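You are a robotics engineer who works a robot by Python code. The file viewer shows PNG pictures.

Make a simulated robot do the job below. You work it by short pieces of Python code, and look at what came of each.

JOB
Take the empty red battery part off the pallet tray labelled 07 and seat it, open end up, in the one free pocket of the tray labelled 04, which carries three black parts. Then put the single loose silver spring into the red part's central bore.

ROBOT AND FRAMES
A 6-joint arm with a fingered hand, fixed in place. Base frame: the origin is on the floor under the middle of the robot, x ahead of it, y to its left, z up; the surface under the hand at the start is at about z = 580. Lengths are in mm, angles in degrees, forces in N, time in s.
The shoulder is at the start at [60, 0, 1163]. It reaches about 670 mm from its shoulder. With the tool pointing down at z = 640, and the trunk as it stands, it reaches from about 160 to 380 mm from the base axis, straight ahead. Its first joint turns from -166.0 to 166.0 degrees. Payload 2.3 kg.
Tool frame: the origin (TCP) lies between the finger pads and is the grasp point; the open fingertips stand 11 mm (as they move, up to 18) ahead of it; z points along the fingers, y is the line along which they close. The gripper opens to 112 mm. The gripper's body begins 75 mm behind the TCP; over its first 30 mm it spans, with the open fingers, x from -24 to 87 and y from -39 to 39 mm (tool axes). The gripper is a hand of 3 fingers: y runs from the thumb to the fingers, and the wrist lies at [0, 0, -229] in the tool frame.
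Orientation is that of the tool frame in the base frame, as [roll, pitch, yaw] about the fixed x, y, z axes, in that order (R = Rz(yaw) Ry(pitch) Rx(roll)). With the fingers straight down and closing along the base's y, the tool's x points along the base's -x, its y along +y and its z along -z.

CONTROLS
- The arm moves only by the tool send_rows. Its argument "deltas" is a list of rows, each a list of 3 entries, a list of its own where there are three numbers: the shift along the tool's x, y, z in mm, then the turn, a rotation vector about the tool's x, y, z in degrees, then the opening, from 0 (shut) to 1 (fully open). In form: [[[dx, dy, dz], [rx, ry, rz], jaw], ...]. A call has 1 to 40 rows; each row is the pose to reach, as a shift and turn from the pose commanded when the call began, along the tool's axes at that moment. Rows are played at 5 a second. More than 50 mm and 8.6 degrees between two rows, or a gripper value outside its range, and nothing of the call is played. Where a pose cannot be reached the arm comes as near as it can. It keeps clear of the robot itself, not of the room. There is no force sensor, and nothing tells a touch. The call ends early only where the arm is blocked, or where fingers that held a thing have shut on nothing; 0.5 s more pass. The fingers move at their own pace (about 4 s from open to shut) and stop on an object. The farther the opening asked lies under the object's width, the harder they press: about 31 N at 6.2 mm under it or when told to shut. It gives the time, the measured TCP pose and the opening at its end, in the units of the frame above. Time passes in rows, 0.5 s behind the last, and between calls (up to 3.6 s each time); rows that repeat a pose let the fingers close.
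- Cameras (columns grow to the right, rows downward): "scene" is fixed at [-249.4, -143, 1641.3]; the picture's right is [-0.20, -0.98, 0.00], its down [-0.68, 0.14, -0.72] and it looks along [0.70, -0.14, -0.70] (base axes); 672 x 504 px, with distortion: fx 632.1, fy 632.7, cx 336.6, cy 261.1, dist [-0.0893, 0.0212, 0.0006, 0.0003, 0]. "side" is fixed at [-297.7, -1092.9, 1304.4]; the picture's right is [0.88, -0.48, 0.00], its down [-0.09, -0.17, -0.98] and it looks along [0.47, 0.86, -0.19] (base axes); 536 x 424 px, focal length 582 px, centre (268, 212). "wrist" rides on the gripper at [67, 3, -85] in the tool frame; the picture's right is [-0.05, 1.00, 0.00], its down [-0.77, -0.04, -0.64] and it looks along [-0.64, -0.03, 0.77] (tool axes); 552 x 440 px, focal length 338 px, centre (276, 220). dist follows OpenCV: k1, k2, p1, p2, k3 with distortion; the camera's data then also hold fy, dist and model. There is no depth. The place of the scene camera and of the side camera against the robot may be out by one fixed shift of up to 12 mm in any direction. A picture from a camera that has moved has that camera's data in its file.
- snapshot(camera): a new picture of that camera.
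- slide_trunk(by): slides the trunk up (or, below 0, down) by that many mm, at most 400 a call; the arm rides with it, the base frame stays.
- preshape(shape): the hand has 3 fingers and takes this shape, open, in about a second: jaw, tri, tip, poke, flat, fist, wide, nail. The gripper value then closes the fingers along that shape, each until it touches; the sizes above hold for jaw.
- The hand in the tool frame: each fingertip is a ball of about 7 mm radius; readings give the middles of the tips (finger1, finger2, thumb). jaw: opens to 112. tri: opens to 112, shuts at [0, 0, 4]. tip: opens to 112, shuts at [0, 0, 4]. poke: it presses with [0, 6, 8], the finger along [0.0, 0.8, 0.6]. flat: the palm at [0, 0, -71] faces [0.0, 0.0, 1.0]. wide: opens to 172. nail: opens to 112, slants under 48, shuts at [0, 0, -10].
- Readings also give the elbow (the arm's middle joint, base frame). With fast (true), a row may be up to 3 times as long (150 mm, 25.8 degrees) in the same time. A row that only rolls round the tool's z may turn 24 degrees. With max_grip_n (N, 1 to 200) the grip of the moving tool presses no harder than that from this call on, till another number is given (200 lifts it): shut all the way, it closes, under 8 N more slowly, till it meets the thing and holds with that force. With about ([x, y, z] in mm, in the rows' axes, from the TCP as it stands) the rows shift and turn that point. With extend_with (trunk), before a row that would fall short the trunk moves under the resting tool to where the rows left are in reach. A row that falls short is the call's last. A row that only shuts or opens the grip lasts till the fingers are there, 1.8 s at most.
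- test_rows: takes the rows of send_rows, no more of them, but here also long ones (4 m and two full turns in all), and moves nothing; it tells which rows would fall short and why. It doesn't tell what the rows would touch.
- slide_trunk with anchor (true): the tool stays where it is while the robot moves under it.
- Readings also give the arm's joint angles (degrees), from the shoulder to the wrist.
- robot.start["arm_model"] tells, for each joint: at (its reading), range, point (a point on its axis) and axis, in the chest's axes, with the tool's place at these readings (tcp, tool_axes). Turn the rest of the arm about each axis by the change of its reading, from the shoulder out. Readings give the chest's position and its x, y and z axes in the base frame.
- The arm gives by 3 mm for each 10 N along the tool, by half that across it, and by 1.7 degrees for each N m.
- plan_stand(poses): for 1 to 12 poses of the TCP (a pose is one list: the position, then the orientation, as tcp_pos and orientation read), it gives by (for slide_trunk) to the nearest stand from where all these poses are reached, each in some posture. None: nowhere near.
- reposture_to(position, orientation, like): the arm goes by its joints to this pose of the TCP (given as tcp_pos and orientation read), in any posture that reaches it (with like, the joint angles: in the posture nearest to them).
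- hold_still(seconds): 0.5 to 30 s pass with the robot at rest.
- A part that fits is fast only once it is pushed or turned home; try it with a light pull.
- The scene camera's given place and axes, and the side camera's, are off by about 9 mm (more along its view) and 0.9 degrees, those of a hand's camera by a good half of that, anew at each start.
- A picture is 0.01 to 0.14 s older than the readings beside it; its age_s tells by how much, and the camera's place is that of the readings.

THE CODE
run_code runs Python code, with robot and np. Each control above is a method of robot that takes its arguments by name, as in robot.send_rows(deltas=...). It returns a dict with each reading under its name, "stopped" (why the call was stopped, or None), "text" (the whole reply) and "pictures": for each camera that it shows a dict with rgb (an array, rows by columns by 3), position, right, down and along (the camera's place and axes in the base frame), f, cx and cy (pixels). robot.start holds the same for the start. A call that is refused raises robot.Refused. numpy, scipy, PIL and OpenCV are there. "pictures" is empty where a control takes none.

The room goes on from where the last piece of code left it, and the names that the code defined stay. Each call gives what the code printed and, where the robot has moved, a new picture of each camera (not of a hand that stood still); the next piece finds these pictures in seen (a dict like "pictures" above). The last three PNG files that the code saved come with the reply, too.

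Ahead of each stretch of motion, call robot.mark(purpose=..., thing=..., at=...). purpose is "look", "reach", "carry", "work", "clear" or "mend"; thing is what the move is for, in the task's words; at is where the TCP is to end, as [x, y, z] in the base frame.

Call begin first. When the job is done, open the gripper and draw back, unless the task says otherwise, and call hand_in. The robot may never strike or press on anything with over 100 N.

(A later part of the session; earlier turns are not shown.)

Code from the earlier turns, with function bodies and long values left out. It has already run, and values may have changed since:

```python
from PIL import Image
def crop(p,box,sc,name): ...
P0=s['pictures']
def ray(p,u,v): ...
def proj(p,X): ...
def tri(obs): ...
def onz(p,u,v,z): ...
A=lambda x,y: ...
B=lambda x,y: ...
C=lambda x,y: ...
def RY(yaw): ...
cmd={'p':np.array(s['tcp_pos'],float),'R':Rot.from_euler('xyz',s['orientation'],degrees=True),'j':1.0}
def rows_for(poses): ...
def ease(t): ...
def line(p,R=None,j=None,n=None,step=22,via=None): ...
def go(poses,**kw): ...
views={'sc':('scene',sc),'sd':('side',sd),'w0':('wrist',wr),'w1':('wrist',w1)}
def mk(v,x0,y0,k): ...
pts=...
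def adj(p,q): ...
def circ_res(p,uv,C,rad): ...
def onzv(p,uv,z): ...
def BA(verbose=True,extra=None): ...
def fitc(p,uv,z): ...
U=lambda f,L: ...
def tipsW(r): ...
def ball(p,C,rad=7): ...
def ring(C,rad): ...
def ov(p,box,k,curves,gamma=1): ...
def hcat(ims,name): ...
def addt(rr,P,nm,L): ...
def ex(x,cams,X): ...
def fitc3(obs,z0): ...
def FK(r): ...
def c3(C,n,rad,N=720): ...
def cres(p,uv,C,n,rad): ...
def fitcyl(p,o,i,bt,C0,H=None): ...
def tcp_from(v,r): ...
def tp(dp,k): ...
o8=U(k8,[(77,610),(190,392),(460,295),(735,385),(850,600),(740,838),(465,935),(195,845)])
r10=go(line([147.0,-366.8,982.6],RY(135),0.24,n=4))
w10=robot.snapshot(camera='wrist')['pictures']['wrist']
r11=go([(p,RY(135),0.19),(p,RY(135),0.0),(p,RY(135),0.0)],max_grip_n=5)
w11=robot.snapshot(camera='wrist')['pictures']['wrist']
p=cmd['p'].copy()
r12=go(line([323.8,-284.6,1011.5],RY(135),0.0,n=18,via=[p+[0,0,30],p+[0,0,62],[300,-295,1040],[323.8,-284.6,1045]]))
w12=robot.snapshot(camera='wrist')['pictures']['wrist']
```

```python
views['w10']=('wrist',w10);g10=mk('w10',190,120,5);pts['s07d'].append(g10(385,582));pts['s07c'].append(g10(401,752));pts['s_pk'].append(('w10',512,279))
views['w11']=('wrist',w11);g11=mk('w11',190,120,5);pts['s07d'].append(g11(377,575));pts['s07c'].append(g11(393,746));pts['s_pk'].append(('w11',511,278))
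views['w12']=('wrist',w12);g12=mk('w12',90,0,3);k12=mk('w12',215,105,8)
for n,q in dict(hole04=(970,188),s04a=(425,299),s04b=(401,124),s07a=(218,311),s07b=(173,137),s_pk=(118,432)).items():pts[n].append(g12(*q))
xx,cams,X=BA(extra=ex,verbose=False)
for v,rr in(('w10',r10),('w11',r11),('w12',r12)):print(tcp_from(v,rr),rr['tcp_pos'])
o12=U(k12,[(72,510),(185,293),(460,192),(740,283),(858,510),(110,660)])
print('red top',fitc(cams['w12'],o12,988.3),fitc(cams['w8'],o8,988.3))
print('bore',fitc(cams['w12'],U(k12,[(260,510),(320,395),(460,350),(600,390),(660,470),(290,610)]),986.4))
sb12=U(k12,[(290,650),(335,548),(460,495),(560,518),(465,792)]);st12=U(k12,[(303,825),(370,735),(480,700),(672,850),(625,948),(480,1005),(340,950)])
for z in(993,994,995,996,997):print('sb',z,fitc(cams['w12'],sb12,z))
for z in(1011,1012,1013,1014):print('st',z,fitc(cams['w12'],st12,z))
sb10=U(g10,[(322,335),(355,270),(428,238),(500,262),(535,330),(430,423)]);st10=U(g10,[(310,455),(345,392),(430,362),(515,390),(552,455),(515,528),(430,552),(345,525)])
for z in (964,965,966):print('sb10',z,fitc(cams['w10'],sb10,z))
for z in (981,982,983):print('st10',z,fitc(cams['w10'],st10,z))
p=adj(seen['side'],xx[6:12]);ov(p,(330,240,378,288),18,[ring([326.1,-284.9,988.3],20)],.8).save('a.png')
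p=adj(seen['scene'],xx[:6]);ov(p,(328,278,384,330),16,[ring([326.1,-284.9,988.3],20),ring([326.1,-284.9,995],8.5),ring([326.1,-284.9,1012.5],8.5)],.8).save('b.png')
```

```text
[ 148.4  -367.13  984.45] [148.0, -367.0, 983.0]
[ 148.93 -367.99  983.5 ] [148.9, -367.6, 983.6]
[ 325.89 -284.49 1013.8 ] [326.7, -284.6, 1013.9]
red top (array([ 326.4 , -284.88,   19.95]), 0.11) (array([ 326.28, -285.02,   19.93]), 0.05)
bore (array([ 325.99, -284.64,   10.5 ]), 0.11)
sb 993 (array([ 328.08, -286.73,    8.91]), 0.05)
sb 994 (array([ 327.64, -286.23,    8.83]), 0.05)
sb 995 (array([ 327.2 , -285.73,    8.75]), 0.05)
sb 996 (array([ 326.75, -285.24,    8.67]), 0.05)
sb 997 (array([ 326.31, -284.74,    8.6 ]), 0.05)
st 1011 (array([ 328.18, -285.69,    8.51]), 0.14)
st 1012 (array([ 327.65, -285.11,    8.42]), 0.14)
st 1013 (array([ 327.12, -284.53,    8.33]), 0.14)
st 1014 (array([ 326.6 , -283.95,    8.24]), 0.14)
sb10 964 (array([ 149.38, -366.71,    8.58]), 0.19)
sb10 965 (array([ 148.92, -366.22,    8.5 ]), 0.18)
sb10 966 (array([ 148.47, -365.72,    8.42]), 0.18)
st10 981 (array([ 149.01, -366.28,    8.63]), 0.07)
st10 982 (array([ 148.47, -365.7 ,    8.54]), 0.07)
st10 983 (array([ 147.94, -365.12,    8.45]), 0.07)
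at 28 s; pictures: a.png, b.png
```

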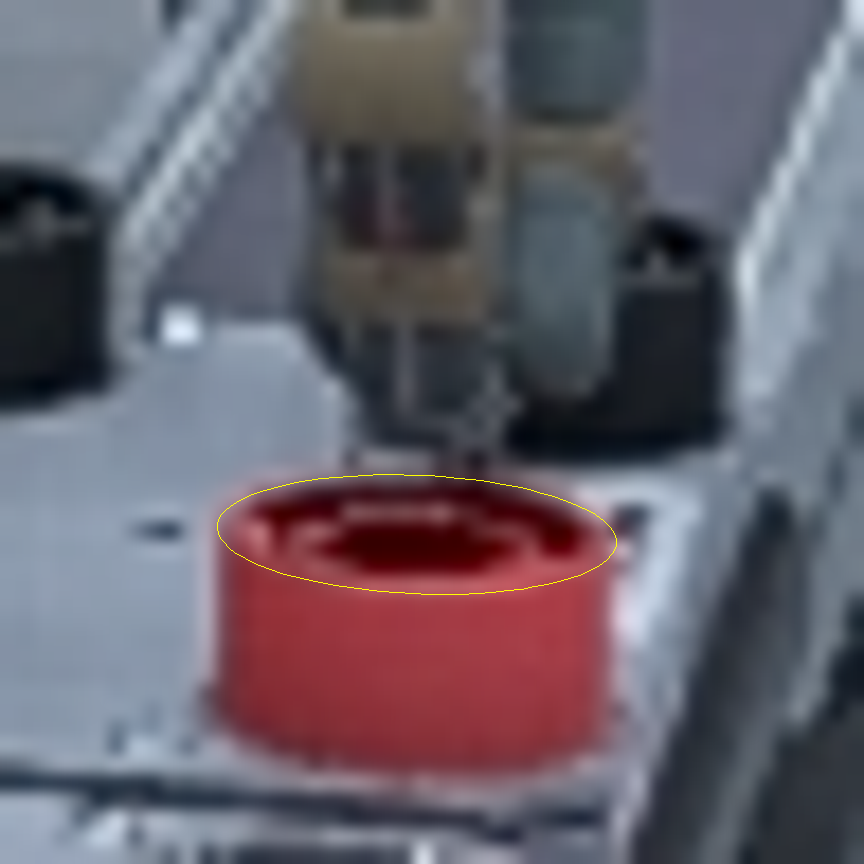

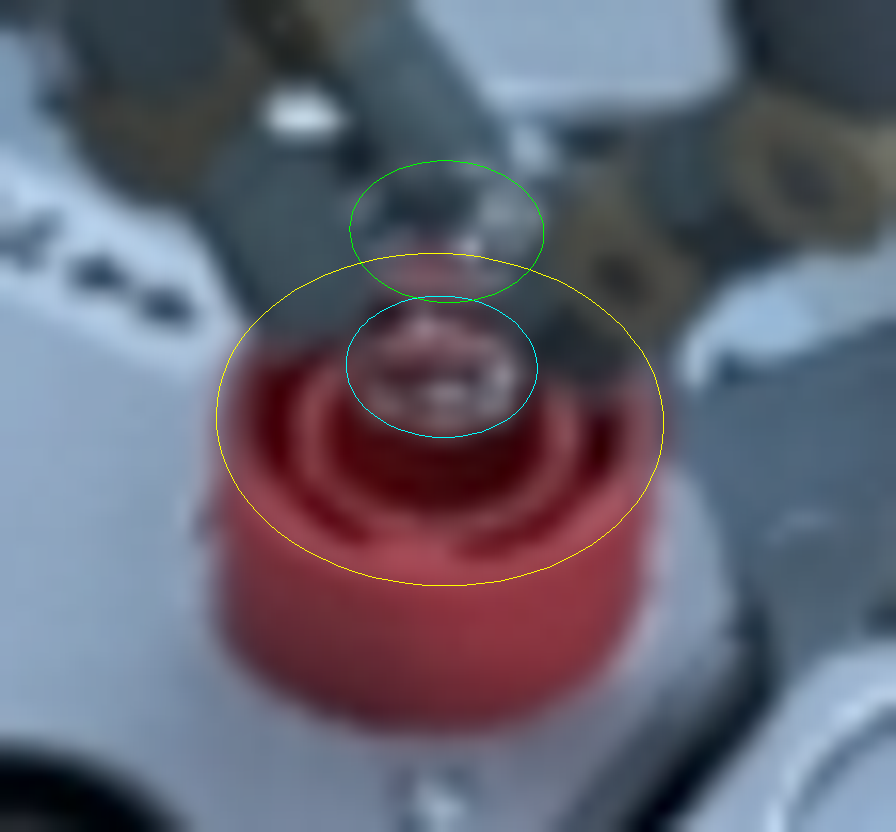

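```python
robot.mark(purpose="carry",thing="silver spring into the red part's central bore",at=[325.4,-284.2,1001])
p=cmd['p'].copy()
r13=go([(p+[-0.3,0.1,-2.5],RY(135),0),(p+[-0.6,0.2,-5.5],RY(135),0),(p+[-0.6,0.2,-8],RY(135),0)])
w13=robot.snapshot(camera='wrist')['pictures']['wrist']
crop(w13,(90,0,460,290),3,'a.png')
ov(w13,(215,105,335,240),8,[],.7).save('b.png')
```

```text
time: 29.1
tcp_pos: [325.8, -285.3, 1006.5]
orientation: [179.7, 0.1, 134.7]
gripper_width: 8.2
shape: jaw
fingertips: [[10.5, 10.8, 4.0], [-10.6, 9.7, 3.8], [0.2, -11.8, 3.3]]
joint angles: [47.2, 46.3, 0.0, 69.3, -21.1, 75.9, -113.3]
elbow: [188.4, -136.1, 1299.1]
joints allow a turn about the tool's z of: [280.0, -60.0]
trunk travel left (down, up): [-518.0, 72.0]
chest position: [-0.9, 0.5, 1162.5]
chest axes: [[1.0, 0.0, 0.0005], [0.0, 1.0, -0.0002], [-0.0005, 0.0002, 1.0]]
stopped None cmd [ 323.2 -284.4 1003.5]
at 29 s; pictures: scene, wrist, side, a.png, b.png
```

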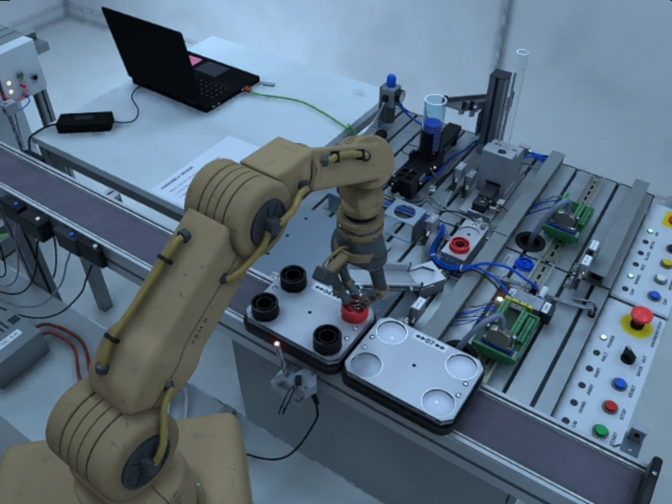

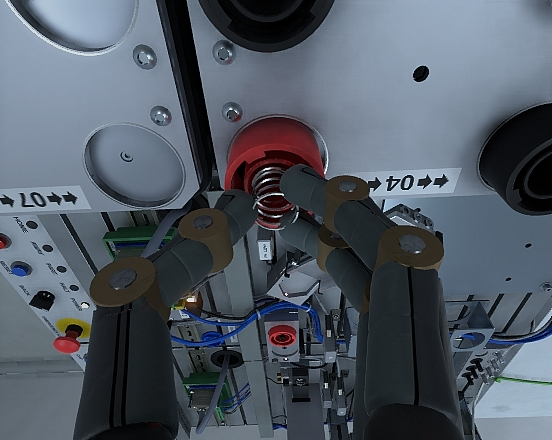

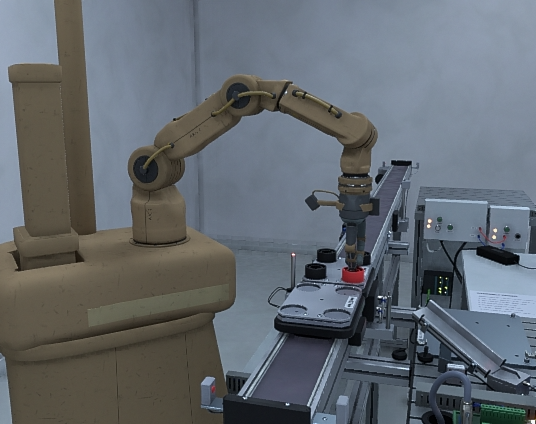

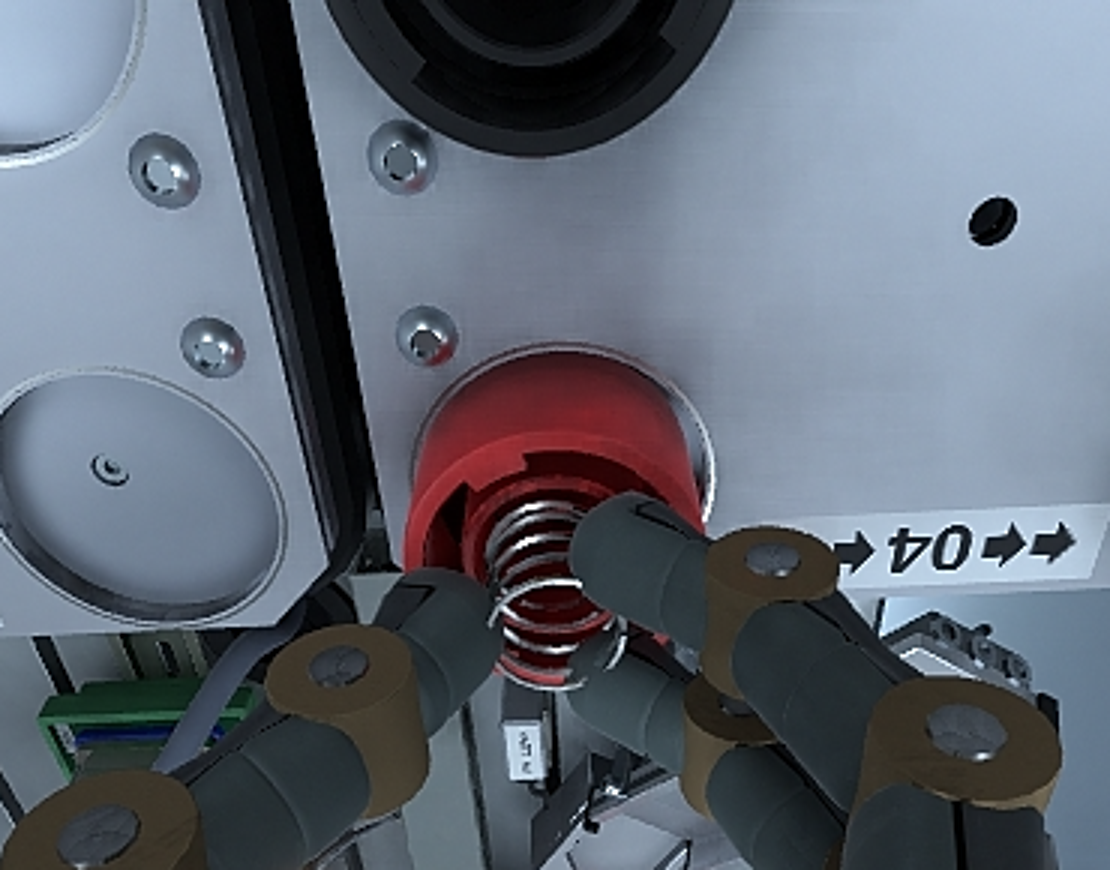

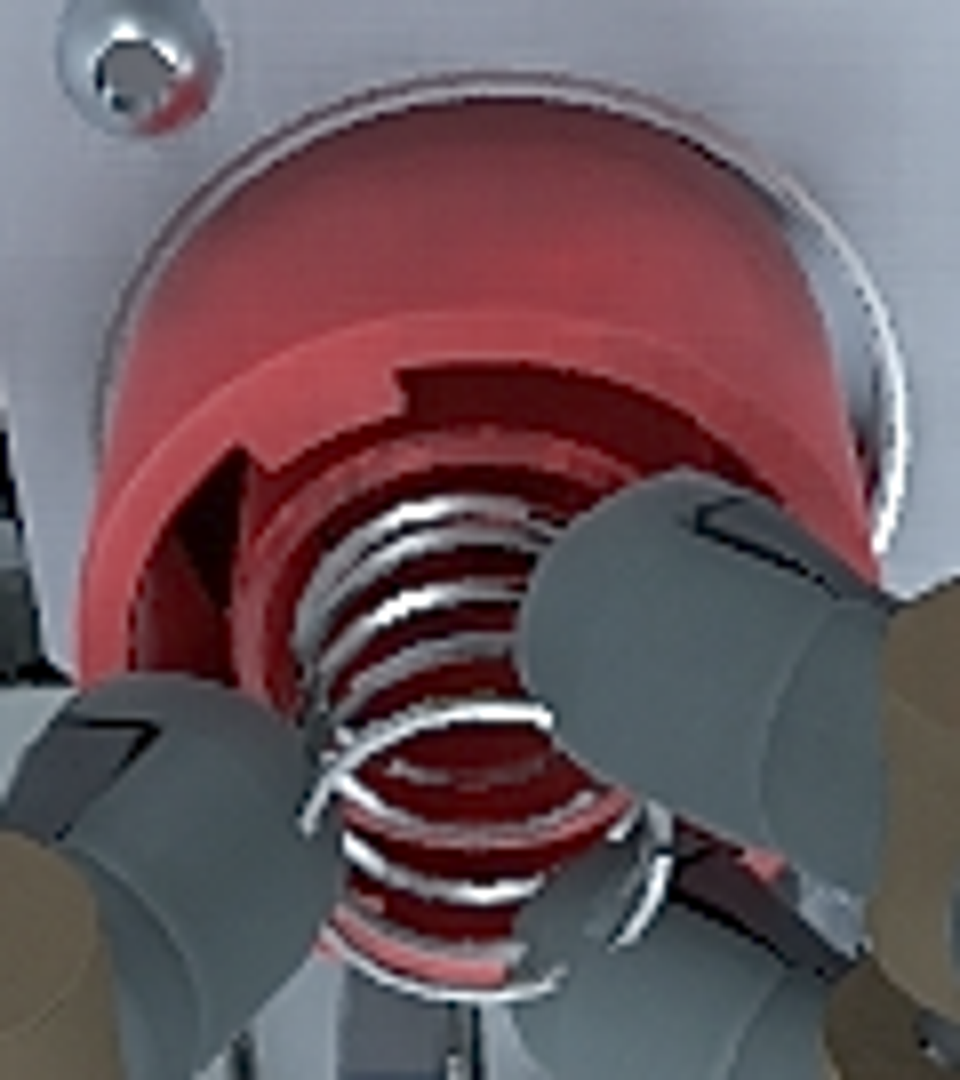

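```python
p=cmd['p'].copy()
r14=go([(p+[0.6,0.1,-1.5],RY(135),0),(p+[0.7,0.1,-4],RY(135),0),(p+[0.7,0.1,-6],RY(135),0)])
w14=robot.snapshot(camera='wrist')['pictures']['wrist']
ov(w14,(215,105,335,240),8,[],.7).save('b.png')
crop(robot.snapshot(camera='side')['pictures']['side'],(330,240,378,288),16,'a.png')
```

```text
time: 29.9
tcp_pos: [325.2, -285.9, 1000.8]
orientation: [179.7, 0.1, 134.7]
gripper_width: 8.2
shape: jaw
fingertips: [[10.5, 10.8, 4.0], [-10.6, 9.7, 3.8], [0.2, -11.8, 3.3]]
joint angles: [47.1, 47.2, 0.0, 69.4, -20.7, 74.7, -112.8]
elbow: [187.4, -138.0, 1296.4]
joints allow a turn about the tool's z of: [280.0, -60.0]
trunk travel left (down, up): [-518.0, 72.0]
chest position: [-1.0, 0.5, 1162.5]
chest axes: [[1.0, 0.0, 0.0005], [0.0, 1.0, -0.0002], [-0.0005, 0.0002, 1.0]]
stopped None cmd [ 323.9 -284.3  997.5]
at 30 s; pictures: scene, wrist, side, b.png, a.png
```

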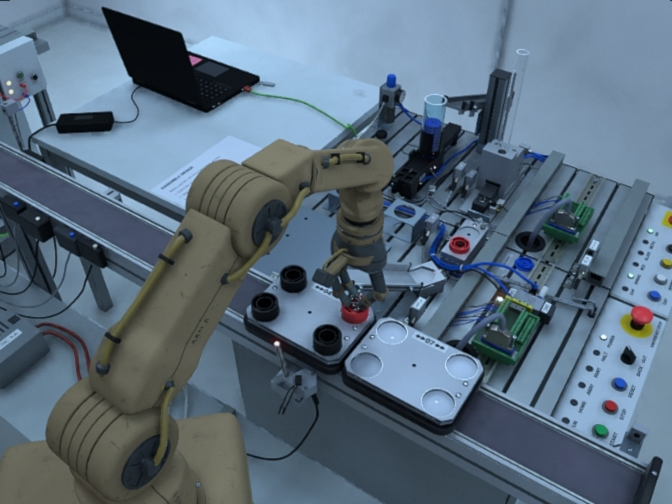

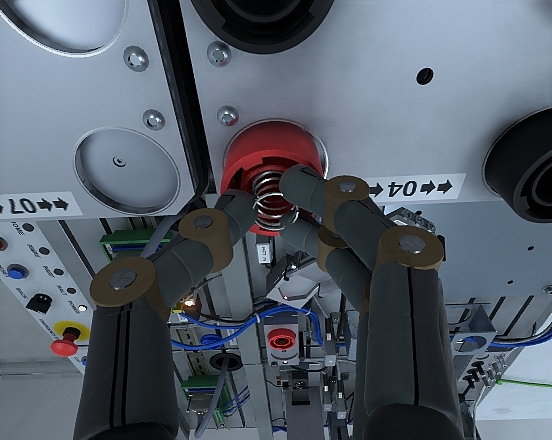

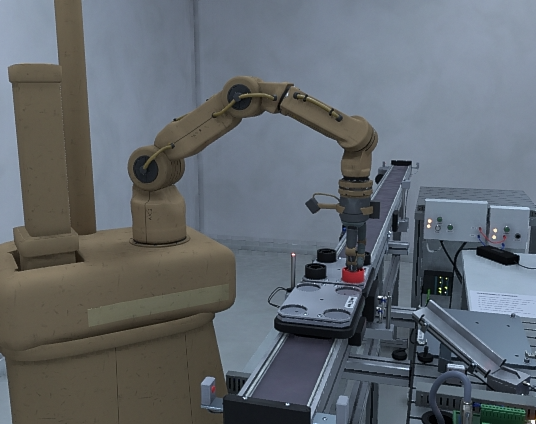

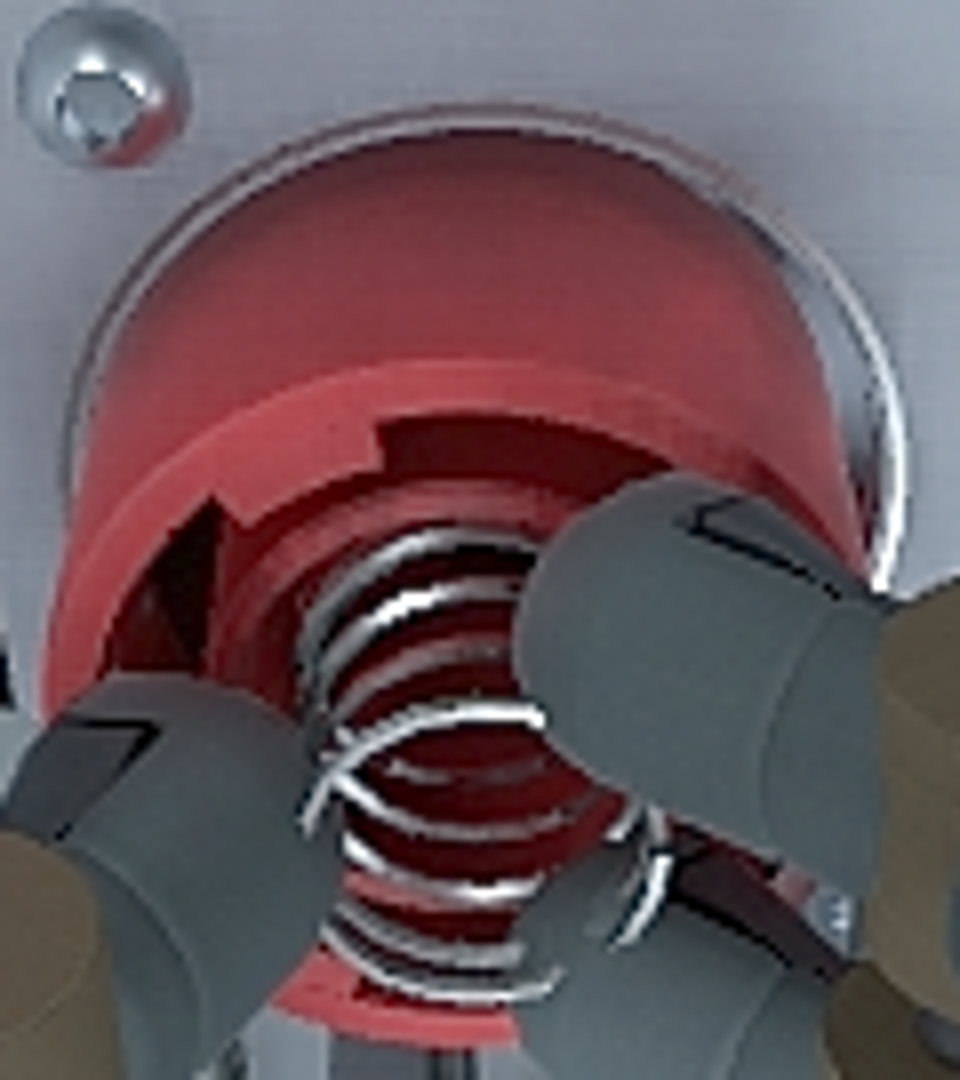

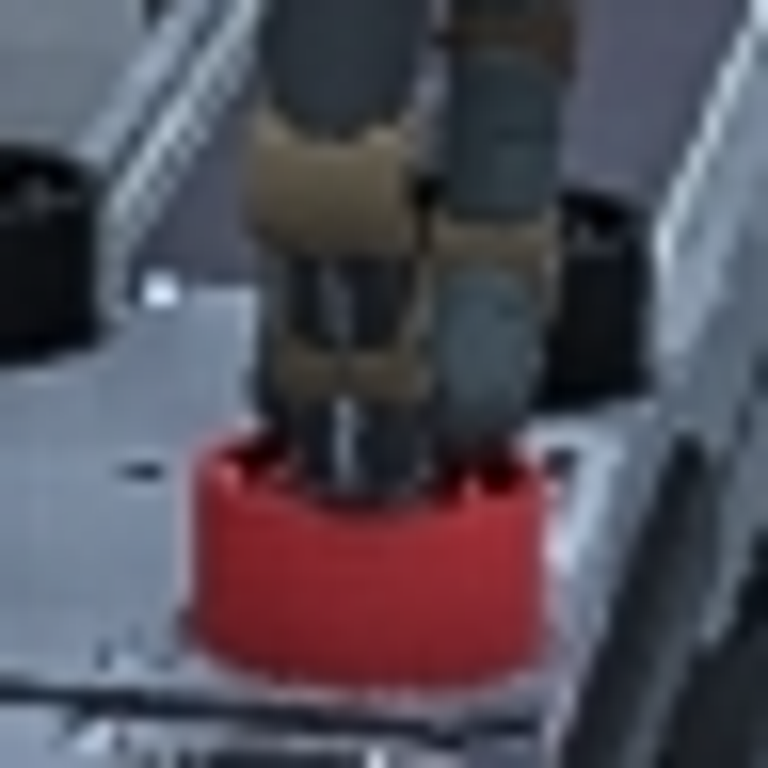

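```python
robot.mark(purpose="clear",thing="silver spring in the red part's bore",at=[325.5,-285.5,1045])
p=cmd['p'].copy()
r15=go([(p,RY(135),0.24),(p+[0,0,4],RY(135),0.28),(p+[0,0,15],RY(135),0.33),(p+[0,0,30],RY(135),0.38),(p+[0,0,44],RY(135),0.43)])
w15=robot.snapshot(camera='wrist')['pictures']['wrist']
ov(w15,(215,60,335,190),8,[],.7).save('b.png')
crop(robot.snapshot(camera='scene')['pictures']['scene'],(325,280,385,335),14,'a.png')
```

```text
time: 32.2
tcp_pos: [327.5, -285.8, 1045.1]
orientation: [179.7, 0.2, 134.7]
gripper_width: 47.8
shape: jaw
fingertips: [[8.9, 29.8, 3.6], [-10.1, 29.8, 4.5], [-0.4, -31.1, 3.4]]
joint angles: [46.9, 44.0, 0.0, 63.1, -25.0, 86.5, -116.8]
elbow: [183.2, -128.5, 1307.6]
joints allow a turn about the tool's z of: [290.0, -50.0]
trunk travel left (down, up): [-518.0, 72.0]
chest position: [-0.9, 0.5, 1162.4]
chest axes: [[1.0, 0.0, 0.0005], [0.0, 1.0, -0.0002], [-0.0005, 0.0002, 1.0]]
stopped None cmd [ 323.9 -284.3 1041.5]
at 32 s; pictures: scene, wrist, side, b.png, a.png
```

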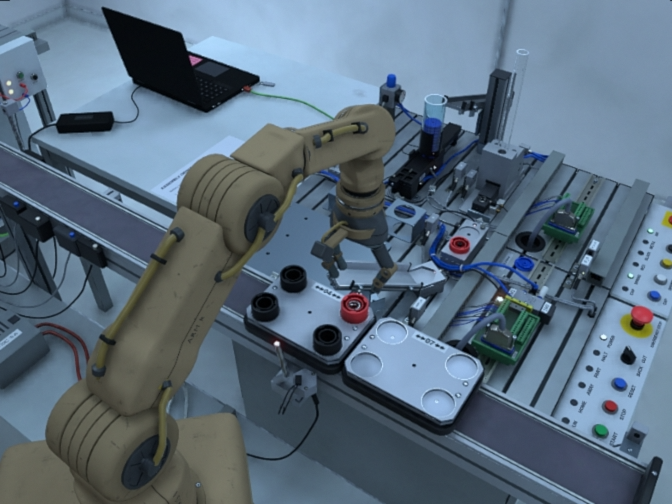

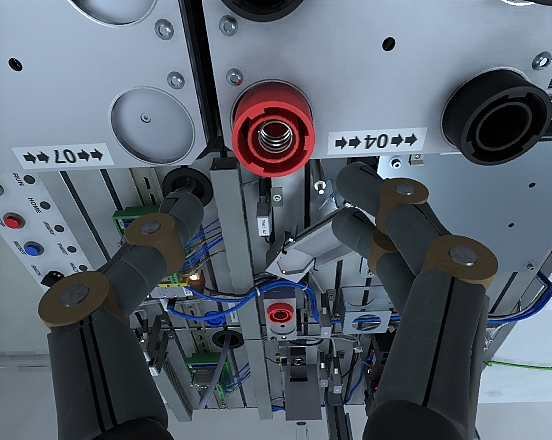

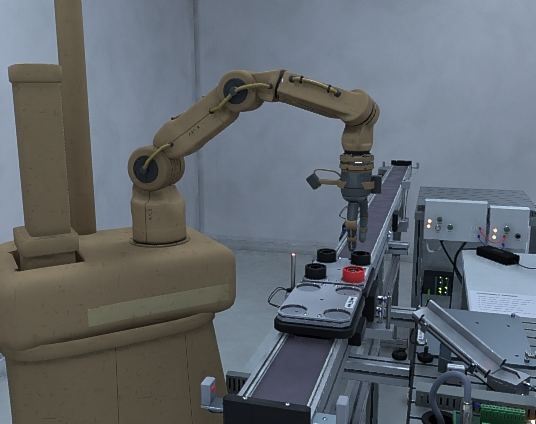

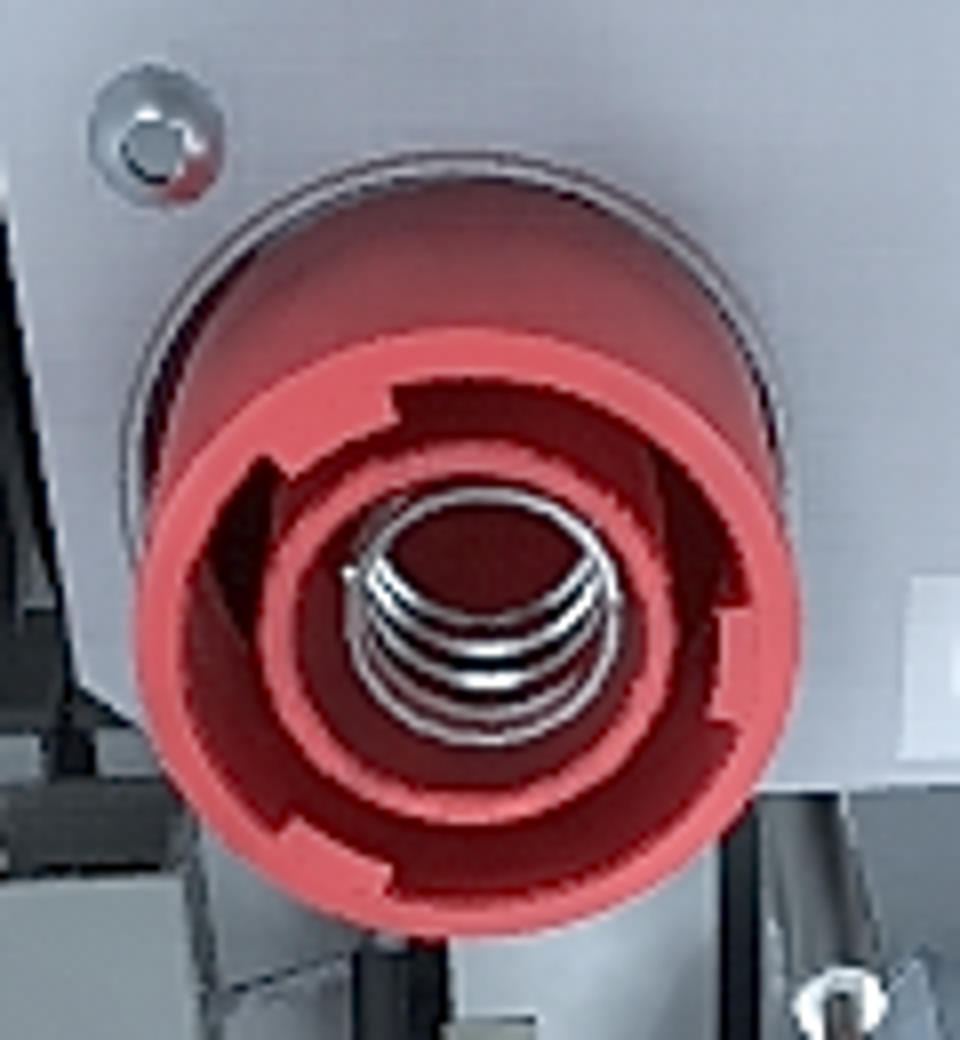

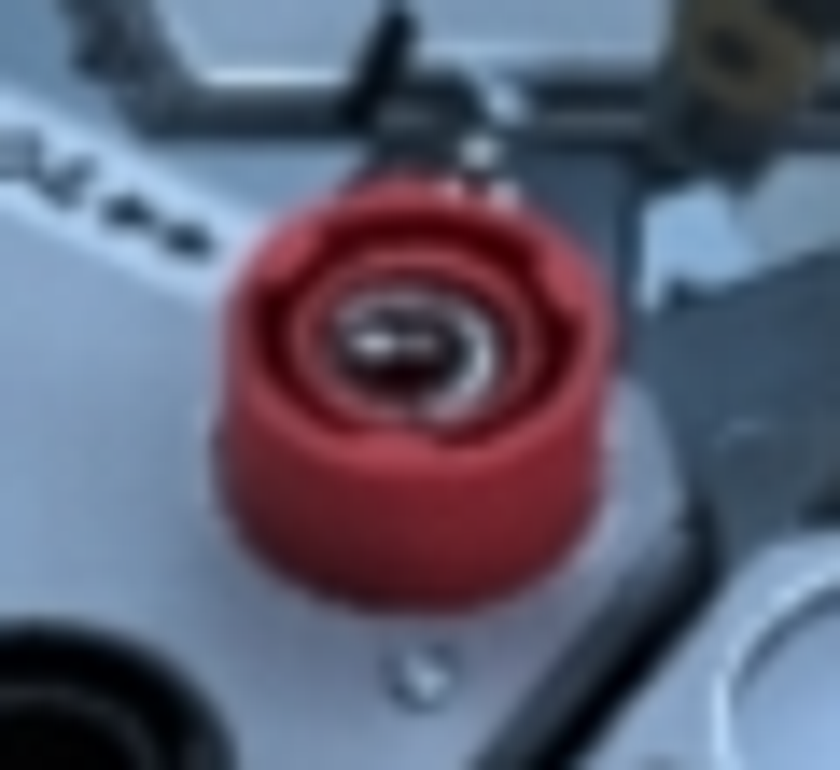

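```python
views['w15']=('wrist',w15);k15=mk('w15',215,60,8)
pts['s04a'].append(k15(157,136));pts['hole04'].append(('w15',388.3,43.8));pts['hole07'].append(('w15',14.8,64.3));pts['s07a'].append(('w15',175.7,79.5));pts['s_pk'].append(('w15',145.3,117.8))
xx,cams,X=BA(extra=ex,verbose=False)
fitcyl(cams['w15'],U(k15,[(132,635),(230,417),(465,326),(703,414),(802,630),(705,848),(468,940),(232,852)]),U(k15,[(260,632),(467,437),(676,630),(468,825)]),None,[326,-284,988])
robot.mark(purpose="clear",thing="red battery part with the spring on tray 04",at=[310,-262,1140])
r16=go(line([307,-261,1137],RY(135),1.0,n=10))
a0=P0['scene']['rgb'];a1=robot.snapshot(camera='scene')['pictures']['scene']['rgb']
Image.fromarray(np.vstack([a0[230:440,230:510],a1[230:440,230:510]])).resize((840,1260),Image.BICUBIC).save('a.png')
crop(robot.snapshot(camera='side')['pictures']['side'],(270,235,390,345),8,'b.png')
```

```text
top [ 327.42 -284.15  988.53] tilt [0.66 0.25] H 22.5 bottom [ 327.16 -284.25  966.03] rms 0.17
time: 34.6
tcp_pos: [308.1, -260.7, 1139.5]
orientation: [179.7, 0.2, 134.7]
gripper_width: 111.9
shape: jaw
fingertips: [[9.7, 63.3, 5.2], [-10.7, 63.2, 4.7], [0.1, -63.2, 4.4]]
joint angles: [46.5, 32.8, 0.0, 57.6, -34.8, 108.9, -126.1]
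elbow: [162.6, -106.2, 1343.2]
joints allow a turn about the tool's z of: [300.0, -40.0]
trunk travel left (down, up): [-518.0, 72.0]
chest position: [-1.1, 0.7, 1162.4]
chest axes: [[1.0, 0.0, 0.0006], [0.0, 1.0, -0.0003], [-0.0006, 0.0003, 1.0]]
stopped None cmd [ 307. -261. 1137.]
at 35 s; pictures: scene, wrist, side, a.png, b.png
```

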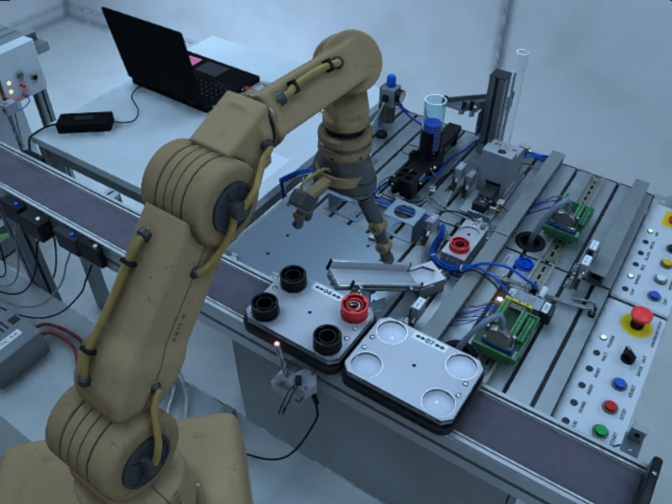

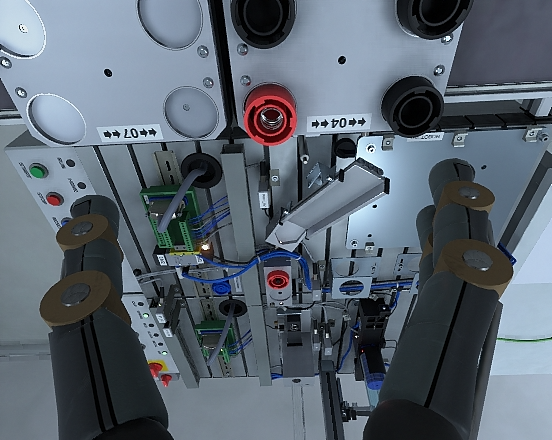

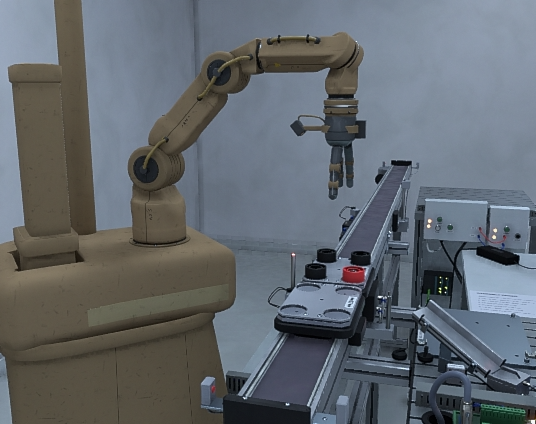

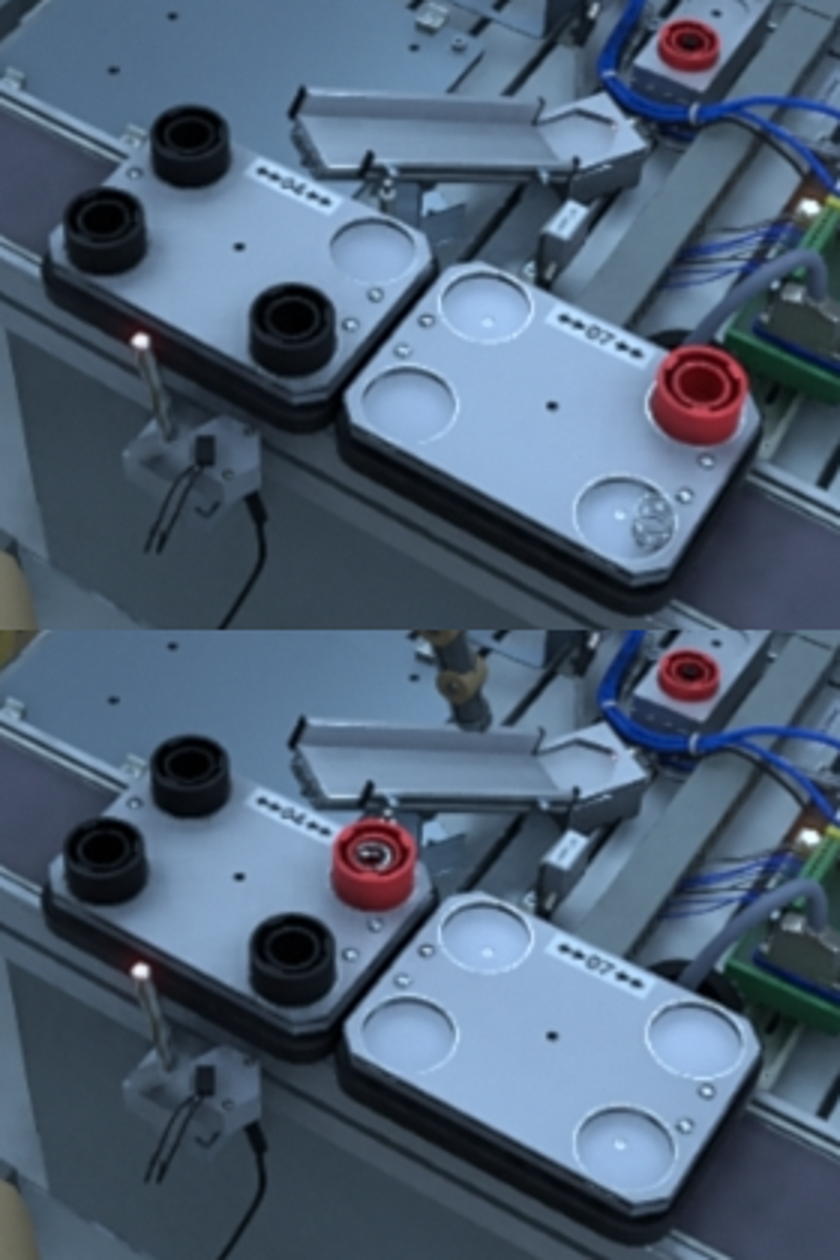

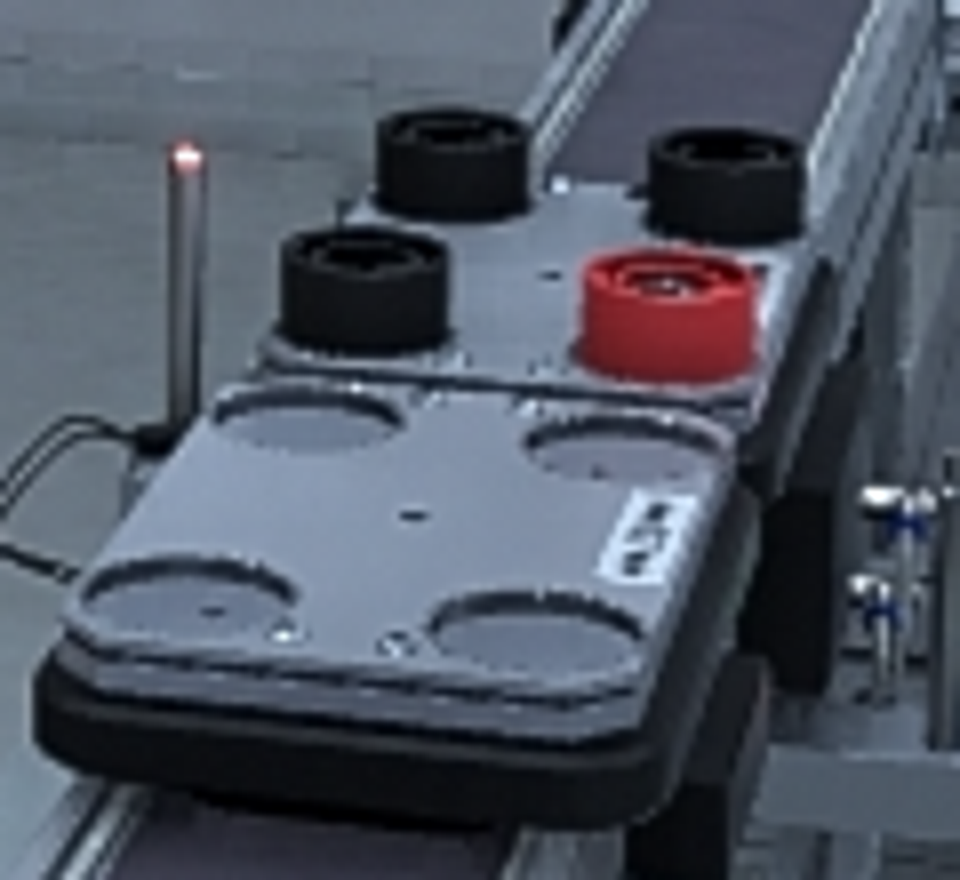

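Request:
hand_in()

```text
Handed in.
```

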